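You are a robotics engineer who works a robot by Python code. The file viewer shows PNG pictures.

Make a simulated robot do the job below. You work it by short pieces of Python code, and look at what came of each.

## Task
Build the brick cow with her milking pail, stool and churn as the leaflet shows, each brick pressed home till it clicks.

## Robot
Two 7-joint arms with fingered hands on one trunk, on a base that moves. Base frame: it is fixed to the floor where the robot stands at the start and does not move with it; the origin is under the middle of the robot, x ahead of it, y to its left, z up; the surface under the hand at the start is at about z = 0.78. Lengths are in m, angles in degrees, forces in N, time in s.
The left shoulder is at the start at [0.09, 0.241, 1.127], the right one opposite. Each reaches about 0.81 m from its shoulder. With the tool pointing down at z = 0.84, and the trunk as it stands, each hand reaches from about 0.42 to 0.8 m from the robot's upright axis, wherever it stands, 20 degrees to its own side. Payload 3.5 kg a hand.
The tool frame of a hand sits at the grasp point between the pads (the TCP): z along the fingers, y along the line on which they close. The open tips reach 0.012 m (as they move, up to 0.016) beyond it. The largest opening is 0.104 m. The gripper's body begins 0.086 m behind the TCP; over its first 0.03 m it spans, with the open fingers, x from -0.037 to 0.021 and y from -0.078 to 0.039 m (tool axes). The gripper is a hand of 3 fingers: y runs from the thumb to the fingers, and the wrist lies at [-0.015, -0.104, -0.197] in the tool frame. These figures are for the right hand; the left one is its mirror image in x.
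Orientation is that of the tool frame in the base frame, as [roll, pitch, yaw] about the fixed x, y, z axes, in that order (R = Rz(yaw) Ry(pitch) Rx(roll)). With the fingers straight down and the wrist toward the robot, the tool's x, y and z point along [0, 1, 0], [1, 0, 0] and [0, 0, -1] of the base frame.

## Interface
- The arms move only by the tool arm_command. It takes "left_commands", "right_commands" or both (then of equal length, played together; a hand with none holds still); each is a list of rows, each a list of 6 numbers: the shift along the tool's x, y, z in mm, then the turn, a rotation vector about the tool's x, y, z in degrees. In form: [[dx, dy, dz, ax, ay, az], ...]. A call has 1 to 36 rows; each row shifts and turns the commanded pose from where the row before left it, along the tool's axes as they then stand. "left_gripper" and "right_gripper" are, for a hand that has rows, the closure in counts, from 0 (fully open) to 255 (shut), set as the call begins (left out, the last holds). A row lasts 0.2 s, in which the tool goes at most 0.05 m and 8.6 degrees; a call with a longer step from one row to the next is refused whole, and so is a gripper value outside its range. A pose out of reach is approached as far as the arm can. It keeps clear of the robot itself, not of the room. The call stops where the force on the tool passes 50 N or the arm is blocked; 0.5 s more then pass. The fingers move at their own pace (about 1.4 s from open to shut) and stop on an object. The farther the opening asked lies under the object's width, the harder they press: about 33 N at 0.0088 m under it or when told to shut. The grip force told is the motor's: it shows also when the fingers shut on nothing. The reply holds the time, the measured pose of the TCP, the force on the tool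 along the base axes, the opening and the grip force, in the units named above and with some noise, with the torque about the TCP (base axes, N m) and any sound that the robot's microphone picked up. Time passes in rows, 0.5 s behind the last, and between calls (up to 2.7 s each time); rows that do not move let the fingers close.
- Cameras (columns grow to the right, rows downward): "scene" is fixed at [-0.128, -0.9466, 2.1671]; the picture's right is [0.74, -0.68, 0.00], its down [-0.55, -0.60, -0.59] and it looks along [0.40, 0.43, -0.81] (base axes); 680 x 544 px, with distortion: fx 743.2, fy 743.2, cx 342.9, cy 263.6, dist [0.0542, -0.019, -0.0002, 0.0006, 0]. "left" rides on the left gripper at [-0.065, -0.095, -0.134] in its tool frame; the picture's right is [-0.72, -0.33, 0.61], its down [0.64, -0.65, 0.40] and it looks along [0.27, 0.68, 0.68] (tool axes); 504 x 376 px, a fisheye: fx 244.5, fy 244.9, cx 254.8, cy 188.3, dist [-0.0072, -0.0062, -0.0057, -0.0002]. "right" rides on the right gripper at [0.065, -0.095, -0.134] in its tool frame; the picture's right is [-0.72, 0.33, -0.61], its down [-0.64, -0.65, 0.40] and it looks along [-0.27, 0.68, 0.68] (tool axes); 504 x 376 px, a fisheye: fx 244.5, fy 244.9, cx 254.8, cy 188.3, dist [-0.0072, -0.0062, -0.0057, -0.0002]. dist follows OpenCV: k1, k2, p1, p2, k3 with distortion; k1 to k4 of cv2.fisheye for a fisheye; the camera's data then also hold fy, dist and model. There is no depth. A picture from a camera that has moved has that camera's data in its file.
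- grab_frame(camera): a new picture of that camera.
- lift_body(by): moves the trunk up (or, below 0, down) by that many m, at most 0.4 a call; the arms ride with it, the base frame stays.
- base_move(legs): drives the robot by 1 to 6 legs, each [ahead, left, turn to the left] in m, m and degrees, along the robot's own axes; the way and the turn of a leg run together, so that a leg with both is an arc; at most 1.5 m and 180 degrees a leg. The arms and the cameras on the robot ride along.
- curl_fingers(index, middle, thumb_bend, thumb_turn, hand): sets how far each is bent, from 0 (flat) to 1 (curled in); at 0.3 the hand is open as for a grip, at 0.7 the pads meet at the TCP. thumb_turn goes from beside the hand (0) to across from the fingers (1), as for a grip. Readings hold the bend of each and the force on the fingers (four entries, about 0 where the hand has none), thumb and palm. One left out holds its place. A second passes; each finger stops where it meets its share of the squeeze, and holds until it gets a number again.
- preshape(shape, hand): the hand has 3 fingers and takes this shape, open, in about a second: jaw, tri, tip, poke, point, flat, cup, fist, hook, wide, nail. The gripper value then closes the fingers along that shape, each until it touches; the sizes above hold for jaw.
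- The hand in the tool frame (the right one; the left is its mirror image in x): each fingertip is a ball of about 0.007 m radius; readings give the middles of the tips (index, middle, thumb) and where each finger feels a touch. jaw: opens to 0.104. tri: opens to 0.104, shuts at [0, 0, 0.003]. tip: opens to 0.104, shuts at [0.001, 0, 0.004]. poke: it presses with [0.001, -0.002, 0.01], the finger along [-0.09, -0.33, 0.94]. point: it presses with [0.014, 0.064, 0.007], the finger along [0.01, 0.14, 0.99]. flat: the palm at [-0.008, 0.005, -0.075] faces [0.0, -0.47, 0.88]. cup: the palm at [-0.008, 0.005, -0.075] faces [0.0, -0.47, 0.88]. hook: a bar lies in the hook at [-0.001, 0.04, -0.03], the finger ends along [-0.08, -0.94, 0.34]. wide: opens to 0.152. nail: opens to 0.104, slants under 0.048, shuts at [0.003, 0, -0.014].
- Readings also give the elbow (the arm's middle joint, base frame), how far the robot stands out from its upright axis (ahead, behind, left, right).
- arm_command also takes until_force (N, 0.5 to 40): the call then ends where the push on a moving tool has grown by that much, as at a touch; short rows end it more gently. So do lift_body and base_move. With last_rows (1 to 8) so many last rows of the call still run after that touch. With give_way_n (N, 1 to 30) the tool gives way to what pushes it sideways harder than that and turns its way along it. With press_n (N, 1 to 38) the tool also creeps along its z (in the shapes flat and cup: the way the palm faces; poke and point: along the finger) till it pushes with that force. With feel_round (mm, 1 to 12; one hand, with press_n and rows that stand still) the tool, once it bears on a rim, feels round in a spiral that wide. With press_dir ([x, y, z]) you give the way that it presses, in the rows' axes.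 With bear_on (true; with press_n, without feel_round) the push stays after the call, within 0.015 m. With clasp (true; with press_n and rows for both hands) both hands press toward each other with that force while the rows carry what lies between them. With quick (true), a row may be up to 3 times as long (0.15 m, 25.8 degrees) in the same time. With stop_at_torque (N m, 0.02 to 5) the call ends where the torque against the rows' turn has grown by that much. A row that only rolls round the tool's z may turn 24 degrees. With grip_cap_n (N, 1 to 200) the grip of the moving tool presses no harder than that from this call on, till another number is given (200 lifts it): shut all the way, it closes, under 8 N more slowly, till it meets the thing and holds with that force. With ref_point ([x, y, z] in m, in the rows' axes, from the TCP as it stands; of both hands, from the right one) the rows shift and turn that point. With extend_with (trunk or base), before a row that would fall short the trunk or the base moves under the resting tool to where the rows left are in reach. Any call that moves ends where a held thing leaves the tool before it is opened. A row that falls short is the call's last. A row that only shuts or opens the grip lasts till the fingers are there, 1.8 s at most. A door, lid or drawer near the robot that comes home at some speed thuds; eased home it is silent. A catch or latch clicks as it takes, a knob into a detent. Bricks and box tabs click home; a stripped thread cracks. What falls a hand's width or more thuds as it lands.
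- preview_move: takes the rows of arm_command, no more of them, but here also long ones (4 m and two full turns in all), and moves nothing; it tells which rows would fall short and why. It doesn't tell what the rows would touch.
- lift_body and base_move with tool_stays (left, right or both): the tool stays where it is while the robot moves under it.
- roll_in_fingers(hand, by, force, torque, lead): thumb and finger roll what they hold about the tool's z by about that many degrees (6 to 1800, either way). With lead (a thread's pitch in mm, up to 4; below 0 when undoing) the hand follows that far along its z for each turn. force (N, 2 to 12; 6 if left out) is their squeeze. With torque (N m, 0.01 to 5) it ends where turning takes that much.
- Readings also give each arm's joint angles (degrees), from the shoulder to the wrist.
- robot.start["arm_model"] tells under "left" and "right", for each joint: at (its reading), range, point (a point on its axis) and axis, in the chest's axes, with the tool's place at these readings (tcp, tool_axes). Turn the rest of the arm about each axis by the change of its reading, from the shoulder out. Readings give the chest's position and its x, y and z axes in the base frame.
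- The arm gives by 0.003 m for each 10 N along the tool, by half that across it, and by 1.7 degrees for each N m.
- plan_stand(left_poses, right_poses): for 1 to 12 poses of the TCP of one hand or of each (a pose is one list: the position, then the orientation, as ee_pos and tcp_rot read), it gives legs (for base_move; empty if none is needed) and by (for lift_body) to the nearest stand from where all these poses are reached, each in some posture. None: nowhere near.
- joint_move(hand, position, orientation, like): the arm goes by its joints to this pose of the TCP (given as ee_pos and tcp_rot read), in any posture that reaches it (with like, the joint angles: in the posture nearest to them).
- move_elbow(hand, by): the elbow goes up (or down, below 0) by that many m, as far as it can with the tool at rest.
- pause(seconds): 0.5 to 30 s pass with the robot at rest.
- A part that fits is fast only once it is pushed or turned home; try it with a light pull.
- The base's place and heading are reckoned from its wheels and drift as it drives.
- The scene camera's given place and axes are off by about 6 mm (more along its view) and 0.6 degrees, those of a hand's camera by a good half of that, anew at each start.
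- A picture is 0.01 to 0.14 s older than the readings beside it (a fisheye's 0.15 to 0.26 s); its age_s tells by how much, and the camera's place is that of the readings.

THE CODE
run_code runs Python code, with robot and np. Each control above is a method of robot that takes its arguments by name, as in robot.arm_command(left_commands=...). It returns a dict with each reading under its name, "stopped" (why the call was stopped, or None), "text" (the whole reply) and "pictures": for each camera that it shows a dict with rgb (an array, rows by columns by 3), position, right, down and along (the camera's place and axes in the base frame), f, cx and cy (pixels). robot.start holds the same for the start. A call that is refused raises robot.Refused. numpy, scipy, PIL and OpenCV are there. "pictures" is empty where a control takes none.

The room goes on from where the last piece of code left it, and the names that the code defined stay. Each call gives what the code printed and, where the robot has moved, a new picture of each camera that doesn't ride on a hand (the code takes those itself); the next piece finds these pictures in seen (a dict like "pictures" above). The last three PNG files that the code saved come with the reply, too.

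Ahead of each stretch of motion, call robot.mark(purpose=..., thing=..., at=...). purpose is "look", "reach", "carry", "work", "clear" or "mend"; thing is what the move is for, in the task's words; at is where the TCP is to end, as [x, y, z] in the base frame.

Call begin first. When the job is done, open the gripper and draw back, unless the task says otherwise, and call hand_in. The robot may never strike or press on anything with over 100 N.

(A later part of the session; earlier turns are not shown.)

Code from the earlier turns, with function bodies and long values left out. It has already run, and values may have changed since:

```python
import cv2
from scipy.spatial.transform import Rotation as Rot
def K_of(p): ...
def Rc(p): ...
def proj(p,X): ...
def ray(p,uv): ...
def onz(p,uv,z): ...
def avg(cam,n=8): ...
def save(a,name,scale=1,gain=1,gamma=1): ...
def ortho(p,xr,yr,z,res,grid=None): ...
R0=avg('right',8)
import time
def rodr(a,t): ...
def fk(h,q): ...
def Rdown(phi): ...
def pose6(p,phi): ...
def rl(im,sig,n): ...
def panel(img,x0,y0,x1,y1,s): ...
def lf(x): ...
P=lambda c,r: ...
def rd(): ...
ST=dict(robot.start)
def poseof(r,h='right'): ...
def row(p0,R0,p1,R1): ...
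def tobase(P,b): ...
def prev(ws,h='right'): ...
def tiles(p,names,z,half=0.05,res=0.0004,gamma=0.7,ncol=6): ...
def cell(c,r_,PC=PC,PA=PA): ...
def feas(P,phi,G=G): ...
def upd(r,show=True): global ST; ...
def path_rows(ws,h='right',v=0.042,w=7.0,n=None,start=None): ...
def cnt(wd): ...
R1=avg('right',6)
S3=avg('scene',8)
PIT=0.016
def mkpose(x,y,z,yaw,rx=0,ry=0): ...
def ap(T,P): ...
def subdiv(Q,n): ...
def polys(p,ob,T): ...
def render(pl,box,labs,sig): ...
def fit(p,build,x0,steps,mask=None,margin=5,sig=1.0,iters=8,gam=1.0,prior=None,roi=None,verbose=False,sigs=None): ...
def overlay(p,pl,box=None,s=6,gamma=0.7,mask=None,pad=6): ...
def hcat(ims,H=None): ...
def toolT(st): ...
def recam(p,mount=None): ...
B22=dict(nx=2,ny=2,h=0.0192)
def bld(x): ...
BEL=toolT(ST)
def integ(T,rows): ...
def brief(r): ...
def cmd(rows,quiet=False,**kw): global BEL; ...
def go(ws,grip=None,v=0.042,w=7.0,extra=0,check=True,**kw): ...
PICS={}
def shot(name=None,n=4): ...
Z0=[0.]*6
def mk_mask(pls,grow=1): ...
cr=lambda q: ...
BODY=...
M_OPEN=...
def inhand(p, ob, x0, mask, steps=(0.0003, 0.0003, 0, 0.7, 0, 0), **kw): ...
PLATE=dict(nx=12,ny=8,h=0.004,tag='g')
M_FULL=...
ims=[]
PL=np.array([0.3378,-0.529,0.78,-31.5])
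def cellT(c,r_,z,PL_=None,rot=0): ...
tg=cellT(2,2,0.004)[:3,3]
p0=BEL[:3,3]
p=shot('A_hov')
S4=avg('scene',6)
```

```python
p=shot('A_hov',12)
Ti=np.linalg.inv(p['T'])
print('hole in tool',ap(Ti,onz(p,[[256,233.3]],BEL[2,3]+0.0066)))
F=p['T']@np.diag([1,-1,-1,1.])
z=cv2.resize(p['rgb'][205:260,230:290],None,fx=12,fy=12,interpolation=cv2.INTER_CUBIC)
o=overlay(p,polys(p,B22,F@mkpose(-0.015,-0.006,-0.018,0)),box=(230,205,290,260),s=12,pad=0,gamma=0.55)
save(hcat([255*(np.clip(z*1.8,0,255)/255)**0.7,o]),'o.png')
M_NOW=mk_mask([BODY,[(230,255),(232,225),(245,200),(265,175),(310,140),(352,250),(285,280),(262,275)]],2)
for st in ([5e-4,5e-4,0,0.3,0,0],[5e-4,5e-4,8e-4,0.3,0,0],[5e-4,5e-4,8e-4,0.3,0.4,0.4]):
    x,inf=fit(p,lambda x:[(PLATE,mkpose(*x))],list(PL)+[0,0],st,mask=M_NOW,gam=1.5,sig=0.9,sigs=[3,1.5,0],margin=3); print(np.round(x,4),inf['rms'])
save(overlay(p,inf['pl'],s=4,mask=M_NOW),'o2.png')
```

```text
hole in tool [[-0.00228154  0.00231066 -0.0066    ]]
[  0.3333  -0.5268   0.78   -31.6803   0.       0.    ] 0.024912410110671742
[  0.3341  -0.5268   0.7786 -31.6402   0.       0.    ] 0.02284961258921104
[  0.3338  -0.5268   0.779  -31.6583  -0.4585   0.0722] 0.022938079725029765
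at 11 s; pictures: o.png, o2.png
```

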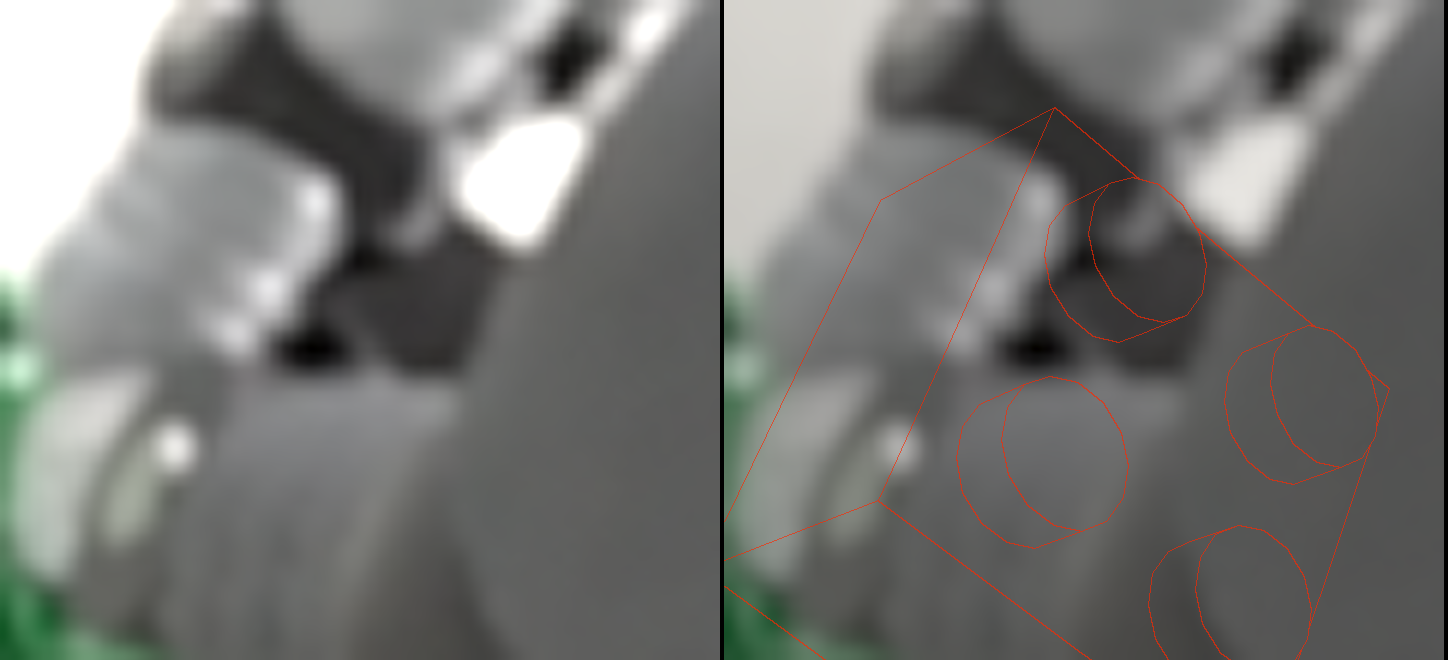

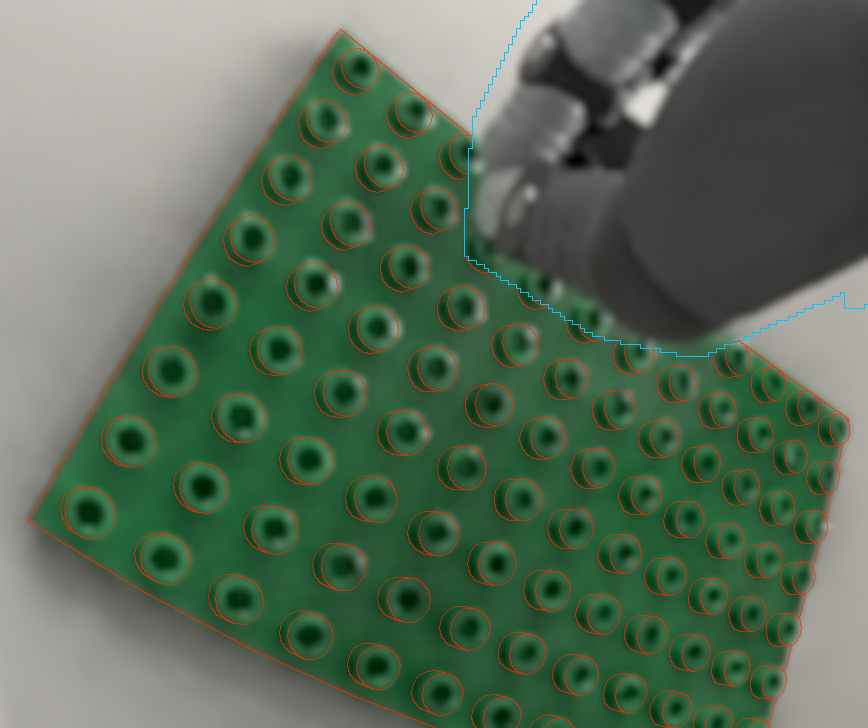

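```python
robot.mark(purpose='mend',thing='black 2x2 brick',at=[0.325,-0.385,0.798])
Rg=BEL[:3,:3].copy()
go([([0.32,-0.40,0.826],Rg),([0.325,-0.385,0.808],Rg)],v=0.025)
print(ST['right_fingertips'],ST['right_finger forces'])
r=cmd([[0,0,2,0,0,0]]*7,until_force=2.0)
print(ST['right_fingertips'],ST['right_finger forces'])
p=shot('A_set')
save(p['rgb'][150:330,140:330],'o.png',3.5,gamma=0.7)
```

```text
t 12.5 stop None p [0.3283, -0.3824, 0.8083] [-180.0, 0.0, 148.8] p-bel [3.3, 2.6, 0.3] F [0.3, 0.3, -0.8] T [0.02, 0.0, -0.01] w 0.0141 23.8 {'right_touch': [[0.0022, 0.0027, 0.0043], [-0.0081, 0.0197, 0.0087], [0.0023, -0.0094, 0.0]]}
[[0.0058, 0.0022, 0.0007], [-0.0091, 0.0213, 0.0063], [0.0021, -0.0109, 0.0009]] [9.4, 21.8, 0.0, 0.0, 18.1, 0.0]
t 14.1 stop stopped in row 6 (right hand): the force on the tool changed by as much as was asked; the commanded pose now lies on the row's line, as far along as the tool got p [0.328, -0.3853, 0.8022] [-180.0, 0.0, 148.9] p-bel [3.0, -0.3, 8.2] F [0.1, -0.6, 0.9] T [0.02, 0.0, -0.01] w 0.0105 26.7 {'right_touch': [[-0.0007, 0.0038, 0.006], [-0.0124, 0.0187, 0.0092], [0.0014, -0.0091, 0.003]], 'stopped in row 6 (right hand)': "the force on the tool changed by as much as was asked; the commanded pose now lies on the row's line, as far along as the tool got"}
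[[0.0038, 0.0041, 0.0021], [-0.0133, 0.0202, 0.0066], [0.0035, -0.0101, 0.0009]] [18.0, 18.5, 0.1, 0.0, 22.0, 0.0]
at 14 s; pictures: scene, o.png
```

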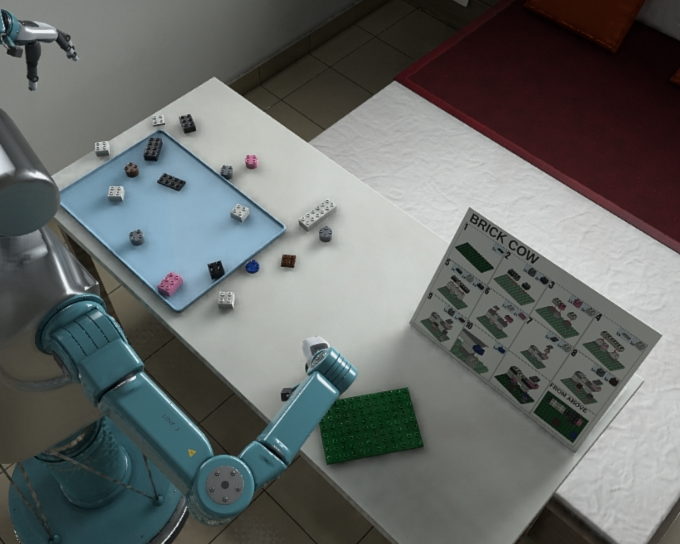

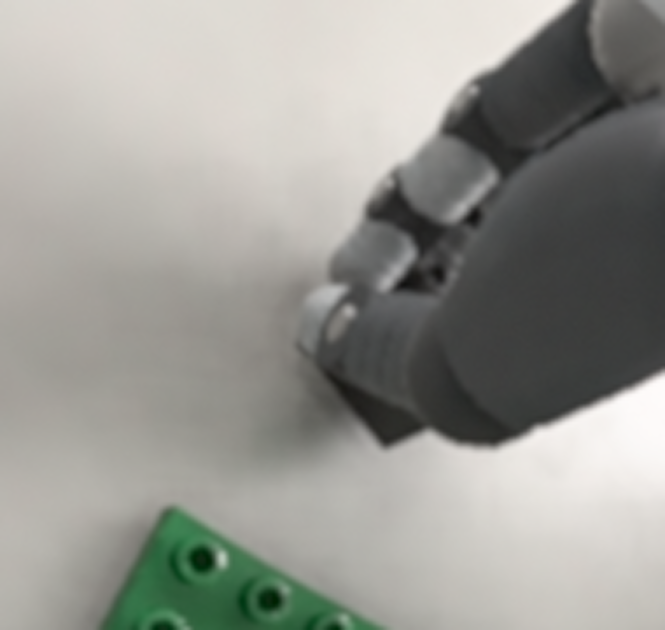

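```python
r=cmd([Z0],right_gripper=cnt(0.064))
p=shot('A_free')
save(p['rgb'][150:330,140:330],'o.png',3.5,gamma=0.7)
```

```text
t 15.9 stop None p [0.3281, -0.3853, 0.8021] [180.0, 0.0, 148.9] p-bel [0.1, 0.0, -0.1] F [0.2, 0.5, 0.1] T [-0.01, 0.03, 0.0] w 0.0648 0.1 {'right_mean force': [0.15, 0.22, -0.01]}
at 16 s; pictures: scene, o.png
```

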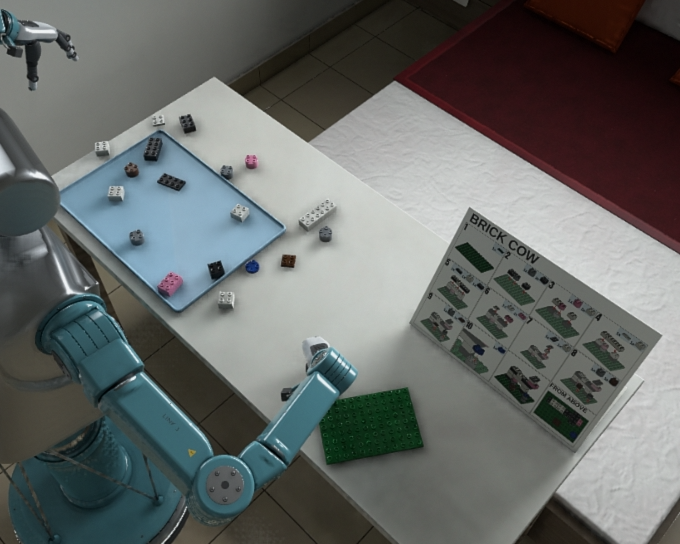

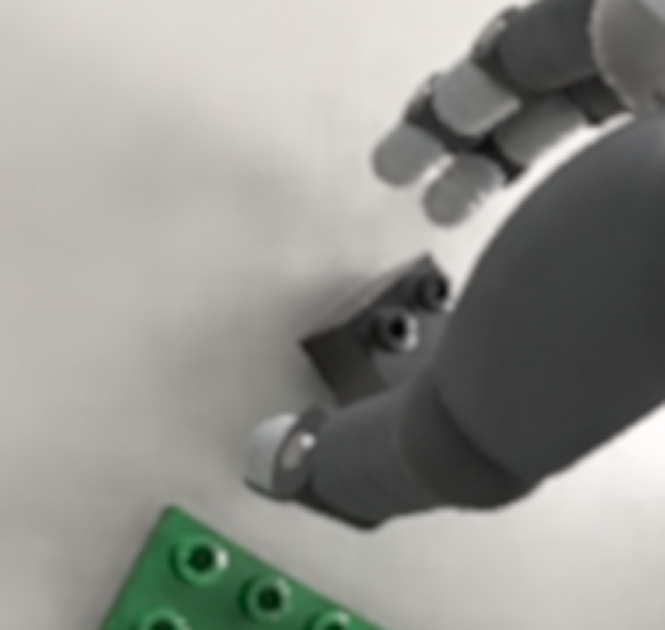

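```python
M_O64=mk_mask([BODY,cr([(243,470),(250,425),(270,408),(320,403),(340,407),(415,378),(437,360),(450,300),(480,230),(540,165),(665,100),(665,410),(540,490),(440,510),(380,535),(330,520),(250,490)]),
   cr([(365,165),(385,125),(410,95),(440,65),(480,20),(510,0),(600,-35),(665,0),(665,110),(500,200),(470,225),(440,230),(415,205),(380,190)]),[(0,376),(140,376),(170,320),(188,288),(260,325),(300,376)]])
x,inf=inhand(p,B22,[-0.018,0.003,-0.0235,-20,0,0],M_O64,gam=2.2,sig=0.9,margin=3,sigs=[3,1.5,0]); print(np.round(x[:3]*1000,2),np.round(x[3:],2),round(inf['rms'],4))
save(overlay(p,inf['pl'],s=8,mask=M_O64,pad=12),'o.png')
xA=x
xp,inf=fit(p,lambda x:[(PLATE,mkpose(*x))],[0.334,-0.527,0.779,-31.6],[5e-4,5e-4,8e-4,0.3],mask=mk_mask([BODY,[(200,280),(230,200),(330,150),(352,250),(300,300),(250,310)]]),gam=1.5,sig=0.9,sigs=[3,1.5,0],margin=3); print(xp)
```

```text
[-20.51  -3.68 -23.5 ] [-15.7   0.    0. ] 0.0295
[  0.33788545  -0.52929203   0.7806865  -31.9532929 ]
at 16 s; pictures: o.png
```

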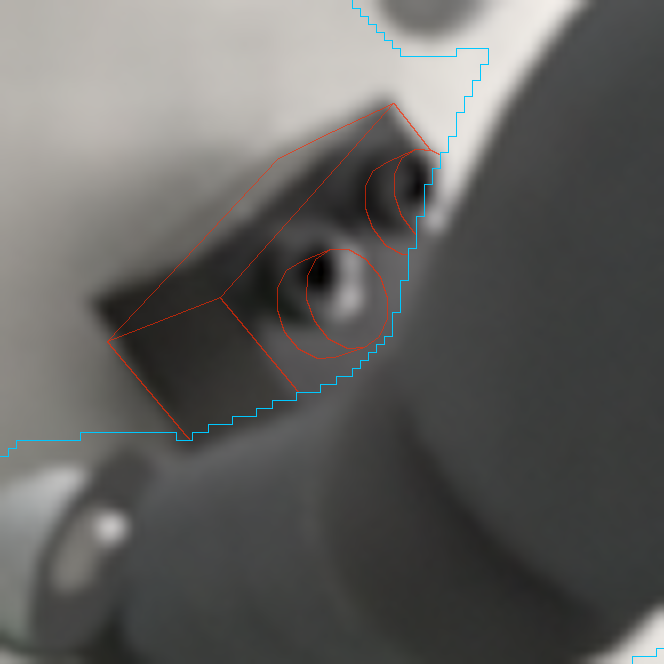

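```python
lib2=r'''
def search(p,build,x0,rng,mask=None,n=250,gam=1.5,sig=0.9,margin=8,seed=0,rounds=3,roi=None):
    rs=np.random.RandomState(seed); x=np.array(x0,float); rng=np.array(rng,float)
    img=(p['rgb'].astype(np.float32)/255)**gam; Hh,Ww=img.shape[:2]
    PLf=lambda x,b=build:[q for ob,T in b(x) for q in polys(p,ob,T)]
    pl=PLf(x,roi or build); U=np.vstack([u for l,u in pl]); mg=margin
    box=(max(0,int(U[:,0].min())-mg),max(0,int(U[:,1].min())-mg),min(Ww,int(U[:,0].max())+mg),min(Hh,int(U[:,1].max())+mg))
    A=render(pl,box,{},0.3); m=cv2.dilate((A[...,0]<0.5).astype(np.uint8),cv2.getStructuringElement(cv2.MORPH_ELLIPSE,(2*mg+1,2*mg+1)))>0
    if mask is not None: m&=mask[box[1]:box[3],box[0]:box[2]]
    Y=img[box[1]:box[3],box[0]:box[2]][m]; yy,xx=np.nonzero(m); xx=(xx-xx.mean())/(xx.std()+1); yy=(yy-yy.mean())/(yy.std()+1)
    def cost(x):
        A=render(PLf(x),box,{},sig)[m]; A=np.c_[A,np.array([A[:,0]*xx,A[:,0]*yy,A[:,0]*xx*xx,A[:,0]*yy*yy,A[:,0]*xx*yy,(1-A[:,0])*xx,(1-A[:,0])*yy]).T].astype(float)
        c=np.linalg.solve(A.T@A+1e-3*np.eye(A.shape[1]),A.T@Y); return np.mean(np.linalg.norm(Y-A@c,axis=1)**1.3)
    pop=[(cost(x),x)]
    for k in range(rounds):
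        best=sorted(pop,key=lambda a:a[0])[:1 if k==0 else 4]
        for i in range(n if k==0 else n//2):
            c=best[i%len(best)][1]+rs.uniform(-1,1,len(x))*rng*0.35**k; pop.append((cost(c),c))
    return min(pop,key=lambda a:a[0])[1]
'''
open('lib2.py','w').write(lib2); exec(lib2)
F=p['T']@np.diag([1,-1,-1,1.]); t=time.time()
x=search(p,lambda x:[(B22,F@mkpose(*x))],[-0.018,-0.002,-0.0235,-20],[0.005,0.005,0,12],mask=M_O64); print(x,time.time()-t)
x,inf=inhand(p,B22,list(x)+[0,0],M_O64,gam=2.2,sig=0.9,margin=3,sigs=[0]); print(np.round(x[:3]*1000,2),np.round(x[3:],2),round(inf['rms'],4))
save(overlay(p,inf['pl'],s=8,mask=M_O64,pad=12),'o.png'); xA=x
```

```text
[-1.75782523e-02 -2.49906742e-03 -2.35000000e-02 -2.28760761e+01] 1.4165425300598145
[-17.64  -3.02 -23.5 ] [-23.1   0.    0. ] 0.0255
at 16 s; pictures: o.png
```

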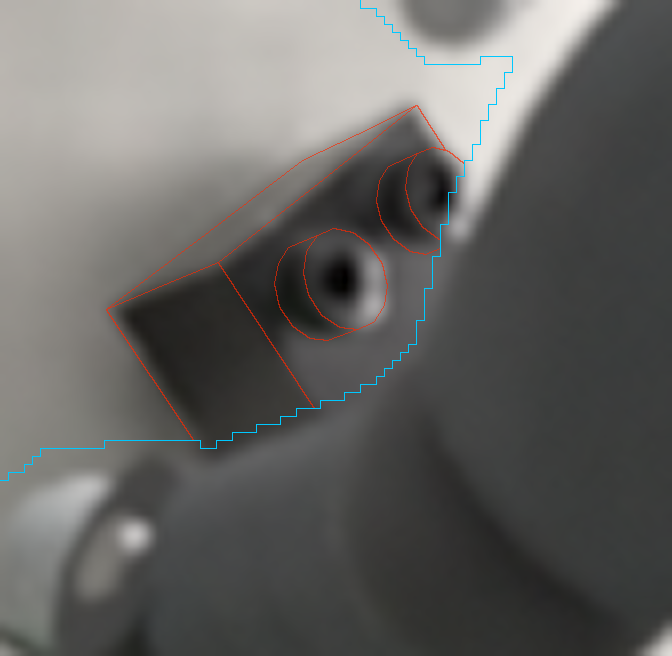

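```python
Tb=F@mkpose(*xA); yaw=np.degrees(np.arctan2(Tb[1,0],Tb[0,0])); print(Tb[:3,3],yaw)
phi=yaw-90
robot.mark(purpose='mend',thing='black 2x2 brick',at=[float(Tb[0,3]),float(Tb[1,3]),0.797])
go([([Tb[0,3],Tb[1,3],0.797],Rdown(phi))],v=0.02,grip=cnt(0.056),extra=1)
p=shot('A_open2')
def fing(): print('tips',(np.array(ST['right_fingertips'])*1000).round(1).tolist(),'ff',ST['right_finger forces'],'bend',ST['right_bend'])
r=cmd([Z0],right_gripper=cnt(0.0255)); fing()
p2=shot('A_grip2')
save(hcat([p['rgb'][150:330,140:330],p2['rgb'][150:330,140:330]]),'o.png',3,gamma=0.7)
```

```text
[ 0.34466446 -0.39182571  0.7787    ] 125.79764780971014
t 17.2 stop None p [0.3443, -0.3923, 0.7968] [-179.9, -0.1, 125.6] p-bel [-0.4, -0.5, -0.2] F [-0.3, -0.7, 0.5] T [0.01, 0.0, 0.01] w 0.0567 0.1 {}
t 18.5 stop None p [0.3443, -0.3922, 0.7968] [-179.9, 0.0, 125.8] p-bel [-0.4, -0.4, -0.2] F [0.3, -0.3, -0.4] T [0.01, -0.01, 0.0] w 0.0294 14.0 {'right_mean force': [-0.01, -0.07, 0.18], 'right_touch': [[0.0066, 0.0146, 0.003], [-0.0115, 0.0153, 0.0042], [0.0, -0.0161, 0.0023]]}
tips [[6.1, 19.5, 2.5], [-11.0, 20.7, 4.8], [0.3, -21.4, 2.9]] ff [6.4, 3.1, 0.0, 0.0, 9.5, 0.0] bend [0.6, 0.6, 0.58, 1.0]
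at 19 s; pictures: scene, o.png
```

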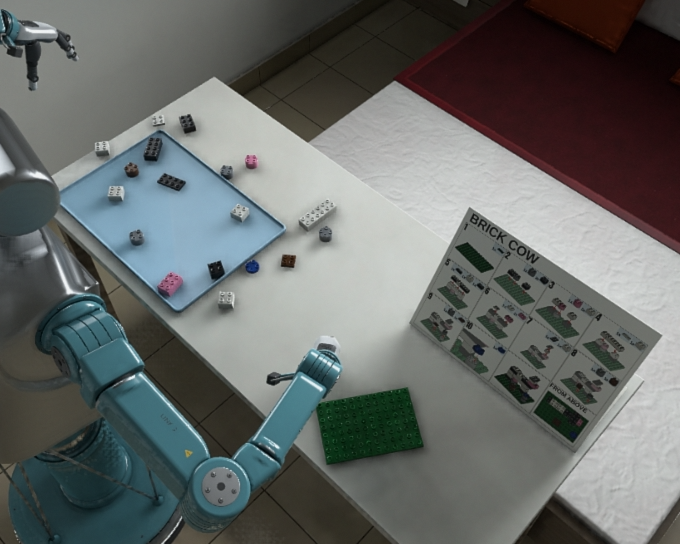

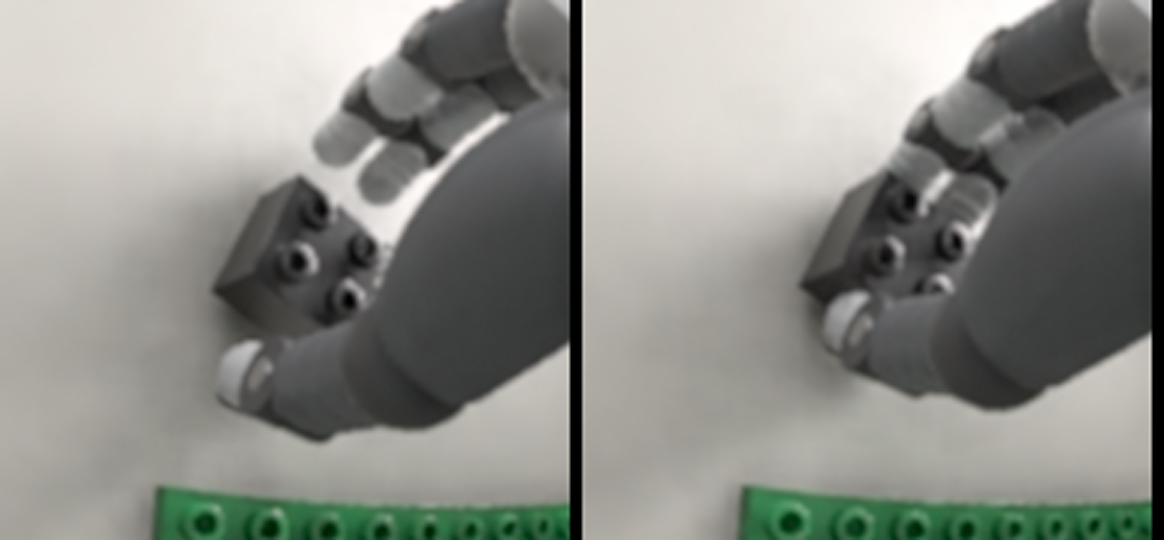

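```python
PL=np.array([0.336,-0.528,0.779,-31.7])
tg=cellT(2,2,0.004)[:3,3]
robot.mark(purpose='carry',thing='black 2x2 brick (hind foot)',at=[float(tg[0]),float(tg[1]),0.801])
p0=BEL[:3,3].copy()
go([(p0+[0,0,0.015],BEL[:3,:3]),((p0+tg)/2*[1,1,0]+[0,0,0.828],Rdown(47)),([tg[0],tg[1],0.820],Rdown(58.3))],v=0.025,extra=1); fing()
p=shot('A_hov2'); save(p['rgb'][150:376,100:350],'o.png',3.5,gamma=0.7)
```

```text
t 20.4 stop None p [0.2967, -0.4655, 0.8207] [179.8, -0.1, 147.7] p-bel [-1.7, 1.6, 0.7] F [0.2, 0.0, 0.2] T [-0.02, 0.01, -0.01] w 0.0269 5.2 {'right_touch': [[0.0058, 0.015, 0.0042], [-0.0111, 0.0153, 0.0035], [-0.0003, -0.0167, 0.0034]]}
tips [[5.6, 20.5, 3.3], [-11.0, 20.7, 4.8], [0.0, -23.3, 3.6]] ff [2.8, 1.6, 0.0, 0.1, 4.5, 0.0] bend [0.6, 0.6, 0.59, 1.0]
at 20 s; pictures: scene, o.png
```

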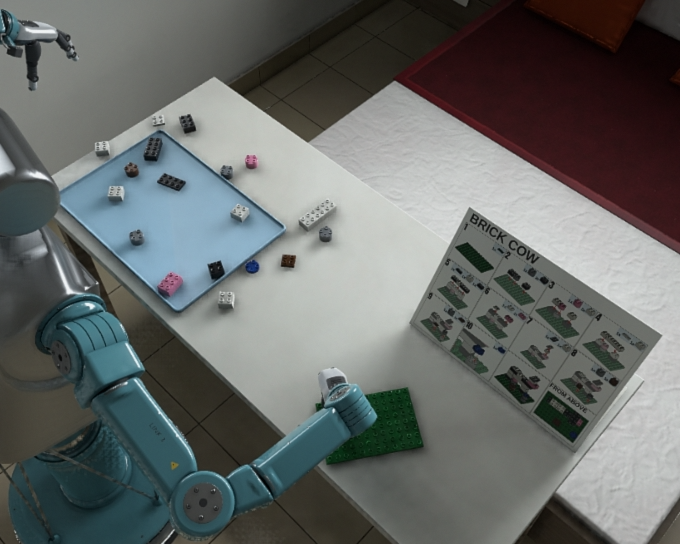

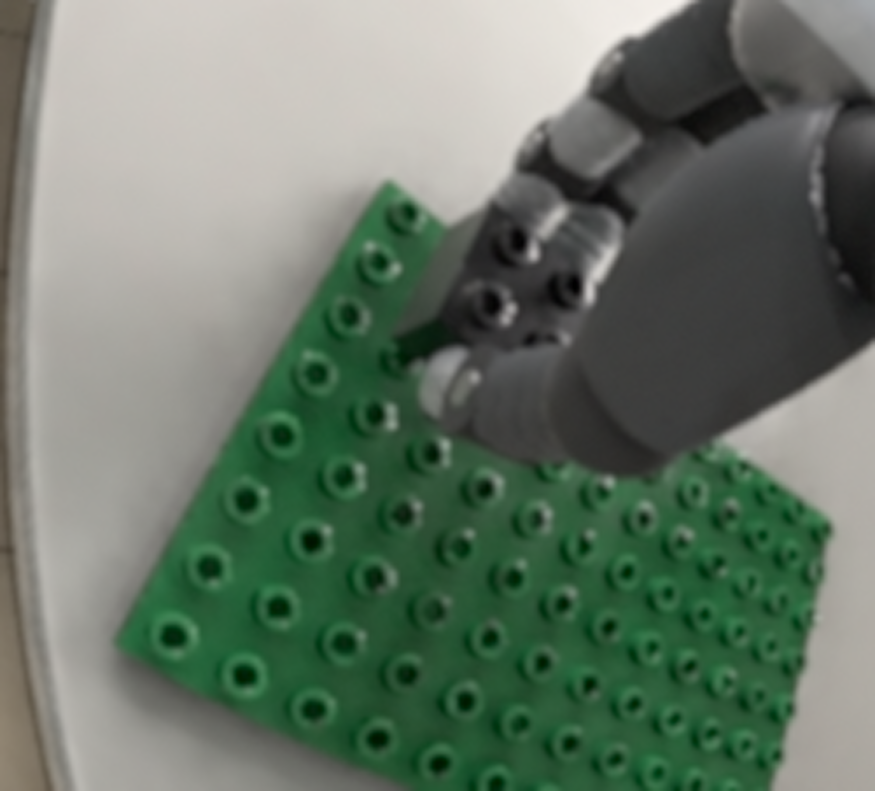

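```python
M_GRIP=mk_mask([BODY,cr([(276,400),(285,362),(312,346),(390,350),(425,342),(445,290),(480,225),(540,165),(665,100),(665,410),(530,470),(490,487),(430,470),(385,475),(280,425)]),
   cr([(352,205),(365,172),(380,130),(420,95),(460,50),(540,0),(600,-35),(665,0),(665,110),(480,225),(455,270),(425,250),(395,218)])],0)
M_GRIP2=cv2.erode(M_GRIP.astype(np.uint8),np.ones((5,5),np.uint8))>0
PLATE['h']=0.0064; PL[2]=0.777
p=PICS['A_hov2']; F=p['T']@np.diag([1,-1,-1,1.])
xh=[0,0.001,-0.020,0,0,0]
xp,inf=fit(p,lambda x:[(PLATE,mkpose(*x)),(B22,F@mkpose(*xh))],PL,[5e-4,5e-4,8e-4,0.3],mask=M_GRIP2,gam=1.5,sig=0.9,sigs=[3,1.5,0],margin=3); print(xp)
for nm in ('A_grip2','A_hov2'):
  q=PICS[nm]; F=q['T']@np.diag([1,-1,-1,1.]); bgd=[(PLATE,mkpose(*xp))] if nm=='A_hov2' else []
  for st in ([3e-4,3e-4,0,0.7,0,0],[3e-4,3e-4,6e-4,0.7,1,1]):
    x=search(q,lambda x:[(B22,F@mkpose(*x))],xh,[0.002,0.002,0,3,0,0],mask=M_GRIP,n=60,margin=4)
    x,inf=fit(q,lambda x:bgd+[(B22,F@mkpose(*x))],x,st,mask=M_GRIP,gam=1.5,sig=0.9,sigs=[0],margin=3,roi=lambda x:[(B22,F@mkpose(*x))]); print(nm,np.round(x[:3]*1000,2),np.round(x[3:],2),round(inf['rms'],4))
    if st[2]==0: xk=x; ik=inf
save(overlay(q,ik['pl'],box=(190,190,290,290),s=9,mask=M_GRIP),'o.png')
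```

```text
[  0.33948495  -0.53009532   0.77663966 -31.25027428]
A_grip2 [ -1.66  -4.15 -20.  ] [0.75 0.   0.  ] 0.0607
A_grip2 [ -2.25  -5.7  -23.02] [ 0.17 -0.19 -2.11] 0.0549
A_hov2 [ -1.63  -2.48 -20.  ] [0.06 0.   0.  ] 0.0457
A_hov2 [ -1.38  -1.89 -17.88] [ 0.51 -1.67  1.73] 0.0456
at 20 s; pictures: o.png
```

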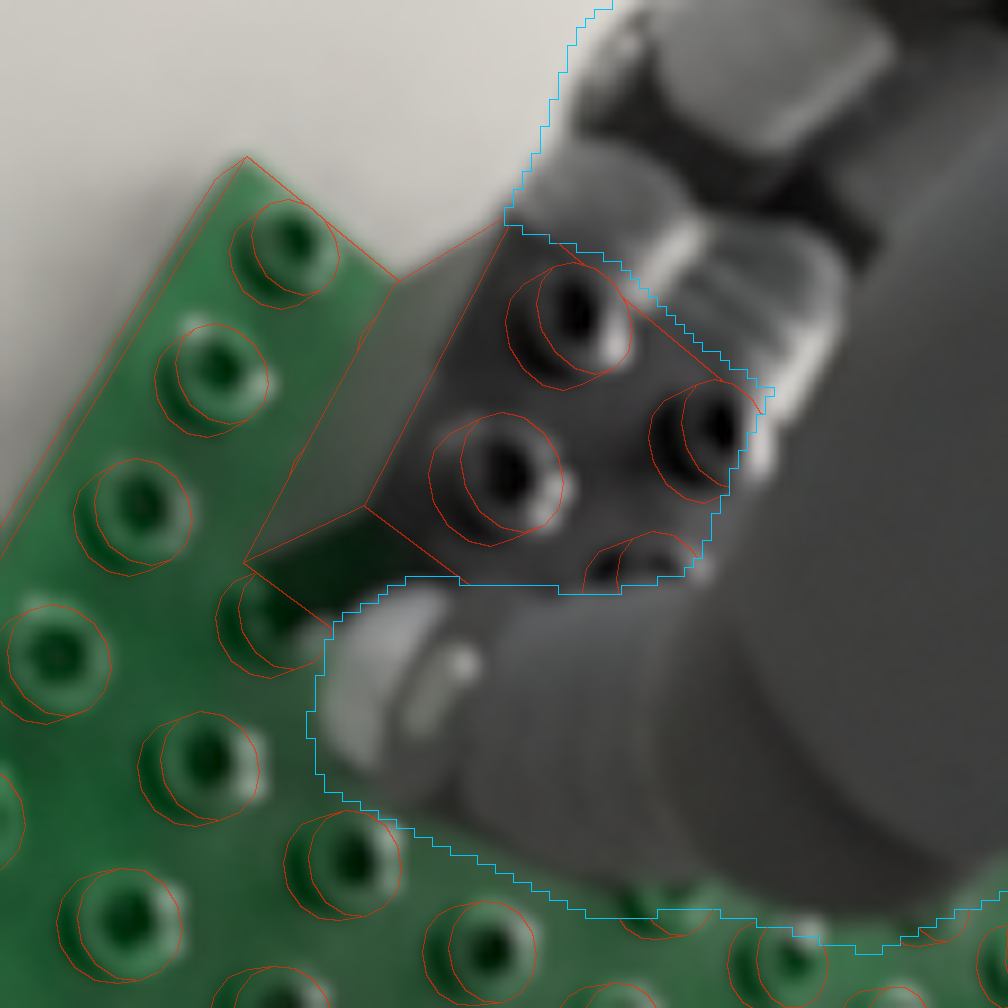

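```python
FL=np.diag([1,-1,-1,1.])
def yawof(T): return np.degrees(np.arctan2(T[1,0],T[0,0]))
def tool_for(Tcell,xh,sym=90):
    """tool pose (fingers straight down) that puts the held brick at Tcell"""
    cur=yawof(BEL@FL)+xh[3]; k=np.round((cur-yawof(Tcell))/sym)*sym
    return Tcell@mkpose(0,0,0,k)@np.linalg.inv(mkpose(*xh[:4]))@FL
PL=xp.copy(); xh=[-0.0015,-0.0023,-0.020,0.0]
Tt=tool_for(cellT(2,2,0.0064),xh); print(Tt[:3,3],yawof(Tt),BEL[:3,3],yawof(BEL))
go([(Tt[:3,3]+[0,0,0.008],Tt[:3,:3])],v=0.012,grip=cnt(0.0215)); fing()
r=cmd([[0,0,1.0,0,0,0]]*10,until_force=3); fing()
p=shot('A_touch'); print('z above home',p['T'][2,3]-Tt[2,3])
F=p['T']@FL
xp,inf=fit(p,lambda x:[(PLATE,mkpose(*x)),(B22,F@mkpose(*xh))],PL,[5e-4,5e-4,8e-4,0.3],mask=M_GRIP2,gam=1.5,sig=0.9,sigs=[3,1.5,0],margin=3); print(xp)
x,inf=fit(p,lambda x:[(PLATE,mkpose(*xp)),(B22,F@mkpose(*x))],xh,[3e-4,3e-4,0,0.7],mask=M_GRIP,gam=1.5,sig=0.9,sigs=[1,0],margin=3,roi=lambda x:[(B22,F@mkpose(*x))]); print(np.round(x[:3]*1000,2),x[3])
rel=np.linalg.inv(cellT(2,2,0.0064,xp))@F@mkpose(*x); print('rel',(rel[:3,3]*1000).round(2),yawof(rel))
save(overlay(p,inf['pl'],box=(190,190,290,290),s=7,mask=M_GRIP),'o.png')
```

```text
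[ 0.29889607 -0.4707246   0.80303966] 148.7497257238156 [ 0.29836318 -0.46714386  0.82      ] 148.29999999999998
t 21.5 stop None p [0.2966, -0.4704, 0.8107] [179.7, 0.0, 148.4] p-bel [-2.3, 0.3, -0.3] F [-0.1, 0.7, 0.1] T [-0.03, 0.02, -0.01] w 0.0247 12.6 {'right_touch': [[0.0061, 0.0152, 0.0035], [-0.0109, 0.0148, 0.0042], [0.0005, -0.0164, 0.0034]]}
tips [[5.7, 19.0, 4.7], [-10.9, 20.1, 4.1], [0.5, -21.6, 3.3]] ff [10.7, 6.2, 0.1, 0.0, 16.9, 0.0] bend [0.61, 0.6, 0.6, 1.0]
t 23.4 stop stopped in row 7 (right hand): the force on the tool changed by as much as was asked; the commanded pose now lies on the row's line, as far along as the tool got p [0.2977, -0.4716, 0.8054] [179.7, 0.0, 148.4] p-bel [-1.2, -0.9, 4.4] F [-0.1, -0.8, 0.9] T [0.02, 0.04, -0.01] w 0.0256 15.3 {'right_touch': [[0.0059, 0.0161, 0.0037], [-0.0102, 0.0151, 0.0038], [-0.0004, -0.017, 0.0029]], 'stopped in row 7 (right hand)': "the force on the tool changed by as much as was asked; the commanded pose now lies on the row's line, as far along as the tool got"}
tips [[5.7, 19.0, 4.7], [-10.9, 20.1, 4.1], [-1.1, -22.5, 3.1]] ff [10.1, 5.5, 0.0, 0.0, 15.6, 0.0] bend [0.61, 0.6, 0.59, 1.0]
z above home 0.0023603400392614438
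[  0.3375625   -0.5293806    0.77605733 -31.66116186]
[ -1.67  -3.02 -20.  ] 1.6857677286821793
rel [ 1.41 -0.61  2.96] -178.25309351069671
at 23 s; pictures: scene, o.png
```

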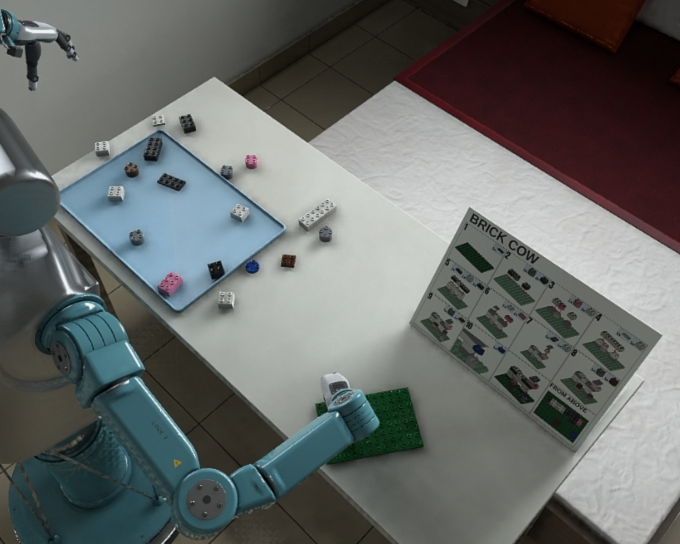

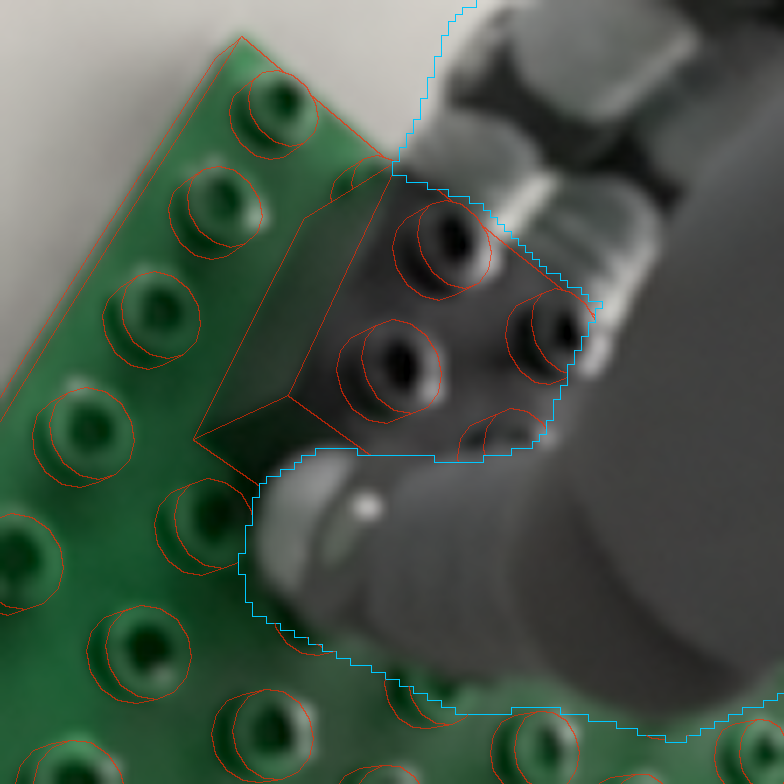

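```python
robot.mark(purpose='work',thing='black 2x2 brick (hind foot)',at=[0.298,-0.471,0.801])
r=cmd([Z0]*4,press_n=22,feel_round=3); fing()
print([l for l in r['text'].split('\n') if not l.startswith('left') and not l.startswith('right_')])
def measure(name,c,r_,zc,xh,ob=B22,placed=(),show=True,s=7,st=(3e-4,3e-4,0,0.7),mask=None):
    mask=M_GRIP if mask is None else mask
    p=shot(name); F=p['T']@FL
    xp,inf=fit(p,lambda x:[(PLATE,mkpose(*x)),(ob,F@mkpose(*xh))],PL,[5e-4,5e-4,8e-4,0.3],mask=M_GRIP2,gam=1.5,sig=0.9,sigs=[3,1.5,0],margin=3); print('plate',xp.round(4))
    x,inf=fit(p,lambda x:[(PLATE,mkpose(*xp)),(ob,F@mkpose(*x))],xh,st,mask=mask,gam=1.5,sig=0.9,sigs=[1,0],margin=3,roi=lambda x:[(ob,F@mkpose(*x))]); print('hand',np.round(x[:3]*1000,2),x[3].round(2))
    rel=np.linalg.inv(cellT(c,r_,zc,xp))@F@mkpose(*x); print('rel',(rel[:3,3]*1000).round(2),round((yawof(rel)+45)%90-45,2))
    if show: save(overlay(p,inf['pl'],box=(190,190,290,290),s=s,mask=mask),'o.png')
    return xp,x
xp,x=measure('A_pressed',2,2,0.0064,xh,st=(3e-4,3e-4,5e-4,0.7))
```

```text
t 40.3 stop None p [0.2935, -0.4689, 0.8019] [-179.3, -1.4, 147.8] p-bel [-4.2, 2.7, -3.5] F [0.3, -1.0, 2.2] T [-0.02, -0.03, 0.02] w 0.0263 17.2 {'right_mean force': [-0.56, -0.22, 5.5], 'right_touch': [[0.007, 0.0137, 0.0044], [-0.0117, 0.0143, 0.0032], [-0.0001, -0.0179, 0.0031]], 'the right tool went since the first touch': [-0.0041, 0.0016, -0.0031]}
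tips [[6.8, 17.8, 3.7], [-10.8, 18.6, 2.7], [-0.3, -22.6, 2.2]] ff [10.8, 6.5, 0.0, 0.0, 17.3, 0.0] bend [0.62, 0.61, 0.58, 1.0]
['clock: 40.3', "right joints allow a turn about the tool's z of: [200.0, -130.0]", 'the right tool went since the first touch: [-0.0041, 0.0016, -0.0031]', 'trunk travel left (down, up): [-0.224, 0.53]', 'robot x, y, heading: [-0.0995, 0.0002, -0.0]', 'stands out: [0.473, 0.24, 0.607, 0.622]', 'chest position: [-0.0282, 0.0004, 1.13]', 'chest axes: [[0.9806, 0.0001, -0.1963], [-0.0001, 1.0, -0.0001], [0.1963, 0.0002, 0.9806]]']
plate [  0.3337  -0.5288   0.7761 -30.261 ]
hand [ -1.19  -2.2  -18.92] 2.88
rel [-0.11  1.38  0.41] 0.94
at 40 s; pictures: scene, o.png
```

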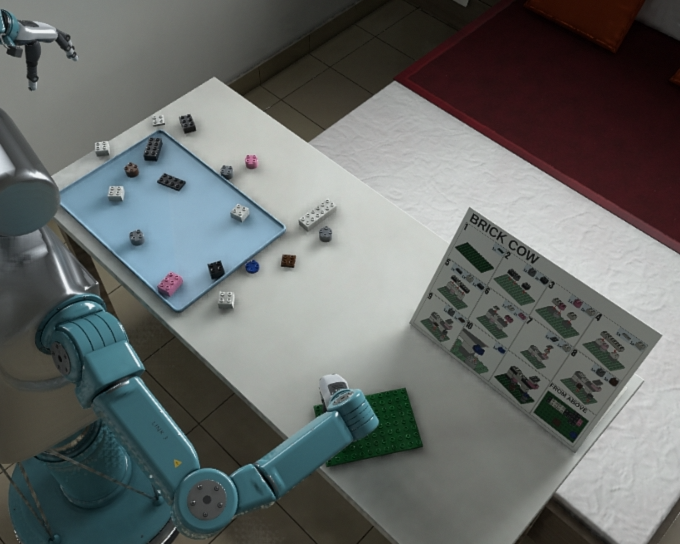

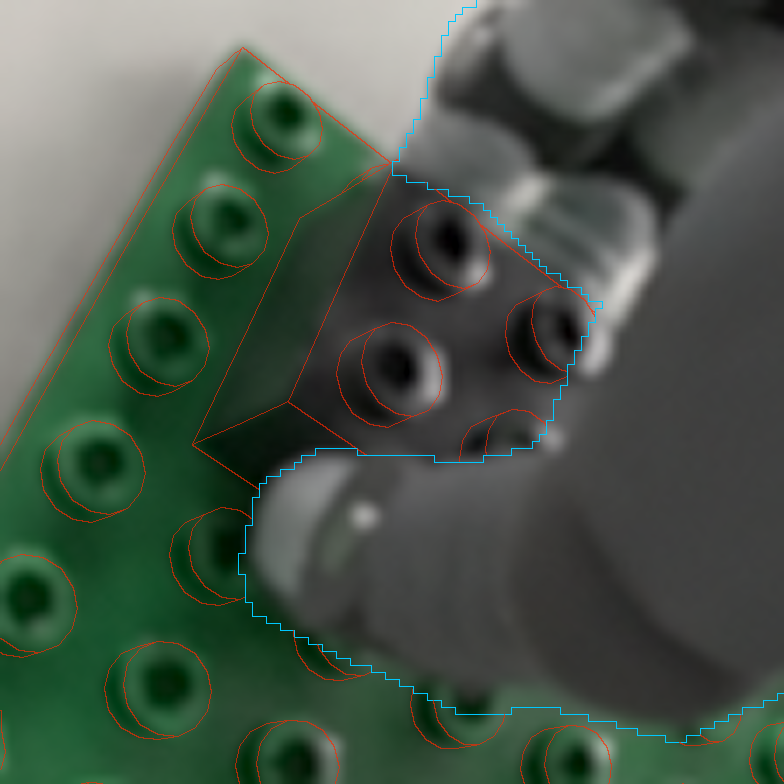

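```python
PL=xp.copy()
def level_rows(n,ref=0.019):
    R0_=BEL[:3,:3]; R1_=Rdown(yawof(BEL)-90); rv=Rot.from_matrix(R0_.T@R1_).as_rotvec(degrees=True)
    d=-(np.cross(np.radians(rv),[0,0,ref*1000]))
    return [list(map(float,np.r_[d,rv]/n))]*n
def extra(r): print([l for l in r['text'].split('\n') if not l.startswith(('left','right_','trunk','robot x','stands','chest','clock','right joints'))])
r=cmd(level_rows(2)+[Z0]*4,press_n=22); fing(); extra(r)
xp,x=measure('A_pressed2',2,2,0.0064,list(x),st=(3e-4,3e-4,5e-4,0.7))
```

```text
t 41.7 stop None p [0.2929, -0.4688, 0.8028] [-179.8, 0.1, 147.9] p-bel [-0.1, 0.0, 0.9] F [-3.8, -1.6, 24.1] T [-0.11, 0.24, 0.07] w 0.0263 17.5 {'right_mean force': [-3.66, -1.27, 21.7], 'right_touch': [[0.0062, 0.0157, 0.0069], [-0.0106, 0.0138, 0.0027], [0.0001, -0.0213, 0.0057]]}
tips [[5.8, 18.6, 3.5], [-10.8, 18.6, 2.7], [-0.7, -23.1, 2.6]] ff [20.5, 5.1, 0.0, 0.0, 31.1, 0.0] bend [0.62, 0.61, 0.58, 1.0]
[]
plate [  0.3333  -0.5294   0.7774 -30.3372]
hand [ -0.53   0.37 -15.6 ] 1.82
rel [-0.94 -0.52  3.37] 0.06
at 42 s; pictures: scene, o.png
```

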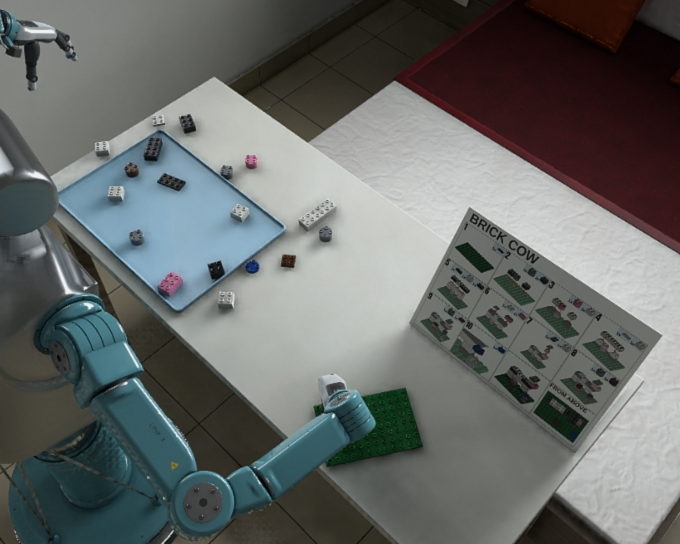

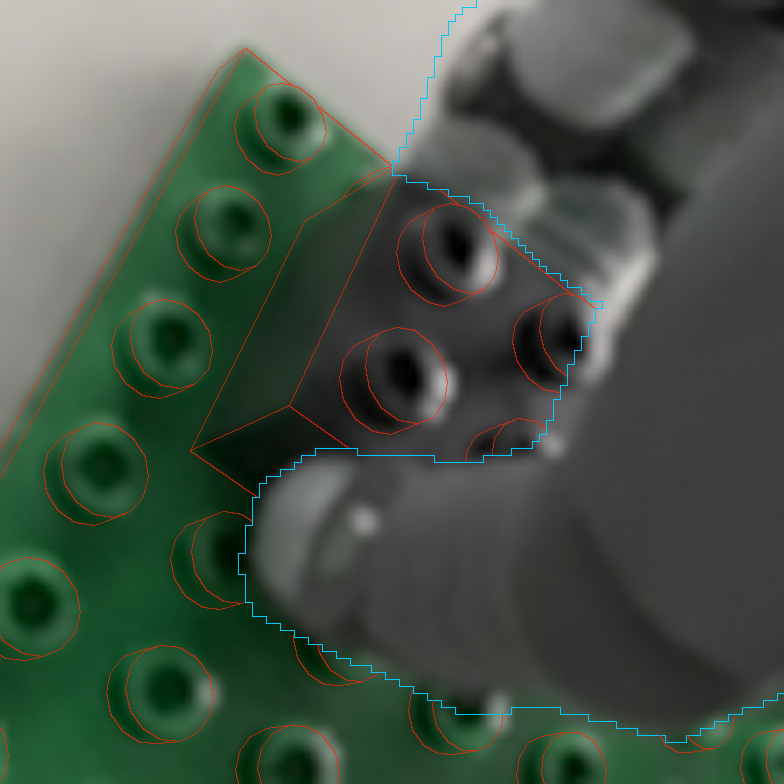

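```python
robot.mark(purpose='mend',thing='black 2x2 brick (hind foot)',at=[0.293,-0.469,0.807])
r=cmd([[0,0,-3.3,0,0,0]]*2); fing(); BEL=toolT(ST)
```

```text
t 42.6 stop None p [0.2927, -0.4688, 0.803] [-179.8, 0.0, 147.9] p-bel [-0.2, -0.0, -6.4] F [-0.1, -2.8, 8.6] T [-0.02, 0.09, 0.06] w 0.0259 16.1 {'right_touch': [[0.0061, 0.0145, 0.0059], [-0.0112, 0.0137, 0.0033], [0.0, -0.0197, 0.0042]]}
tips [[4.3, 17.8, 3.6], [-10.8, 18.6, 2.7], [-0.7, -23.1, 2.6]] ff [16.1, 5.5, 0.0, 0.0, 20.7, 0.0] bend [0.62, 0.61, 0.58, 1.0]
at 43 s; pictures: scene
```

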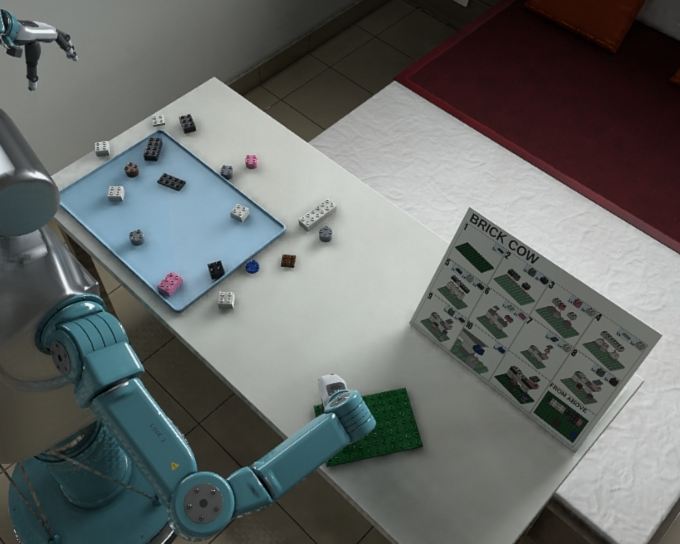

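```python
r=cmd([[0,0,-3.2,0,0,0]]); BEL=toolT(ST)
r=cmd([Z0,Z0,[0,0,-2.5,0,0,0],[0,0,-2.5,0,0,0],Z0],right_gripper=cnt(0.042)); fing()
p=shot('A_rel'); 
M_O42=M_GRIP&M_OPEN
xp,inf=fit(p,lambda x:[(PLATE,mkpose(*x)),(B22,cellT(2,2,0.0064,x))],PL,[5e-4,5e-4,8e-4,0.3],mask=M_O42&M_GRIP2,gam=1.5,sig=0.9,sigs=[3,1.5,0],margin=3); print('plate',xp.round(4))
for st in ([3e-4,3e-4,5e-4,0.7],[0,0,3e-4,0]):
    x,i2=fit(p,lambda x:[(PLATE,mkpose(*xp)),(B22,cellT(2,2,0.0064,xp)@mkpose(*x))],[0,0,0,0],st,mask=M_O42,gam=1.5,sig=0.9,sigs=[1,0],margin=3,roi=lambda x:[(B22,cellT(2,2,0.0064,xp))]); print((x[:3]*1000).round(2),x[3])
save(overlay(p,inf['pl'],box=(190,190,290,290),s=8,mask=M_O42),'o.png')
```

```text
t 43.1 stop None p [0.2925, -0.4687, 0.8032] [-179.9, -0.1, 147.8] p-bel [-0.2, 0.1, -3.0] F [0.3, -0.4, 2.1] T [0.0, 0.01, 0.0] w 0.0258 16.1 {'right_touch': [[0.006, 0.0143, 0.0042], [-0.0115, 0.0136, 0.004], [-0.0012, -0.0177, 0.0031]]}
t 45.2 stop None p [0.2928, -0.4686, 0.805] [-179.9, -0.1, 147.8] p-bel [0.3, 0.1, -3.2] F [-0.3, -0.7, 0.3] T [-0.06, 0.02, 0.0] w 0.0437 0.1 {}
tips [[5.9, 28.1, 3.8], [-10.3, 27.2, 4.2], [0.3, -28.2, 2.9]] ff [0.0, 0.0, 0.0, 0.0, 0.1, 0.0] bend [0.54, 0.54, 0.53, 1.0]
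plate [  0.3331  -0.5288   0.7786 -30.3499]
[ 1.66  3.76 -2.65] 0.43484967231110244
[ 0.    0.   -0.42] 0.0
at 45 s; pictures: scene, o.png
```

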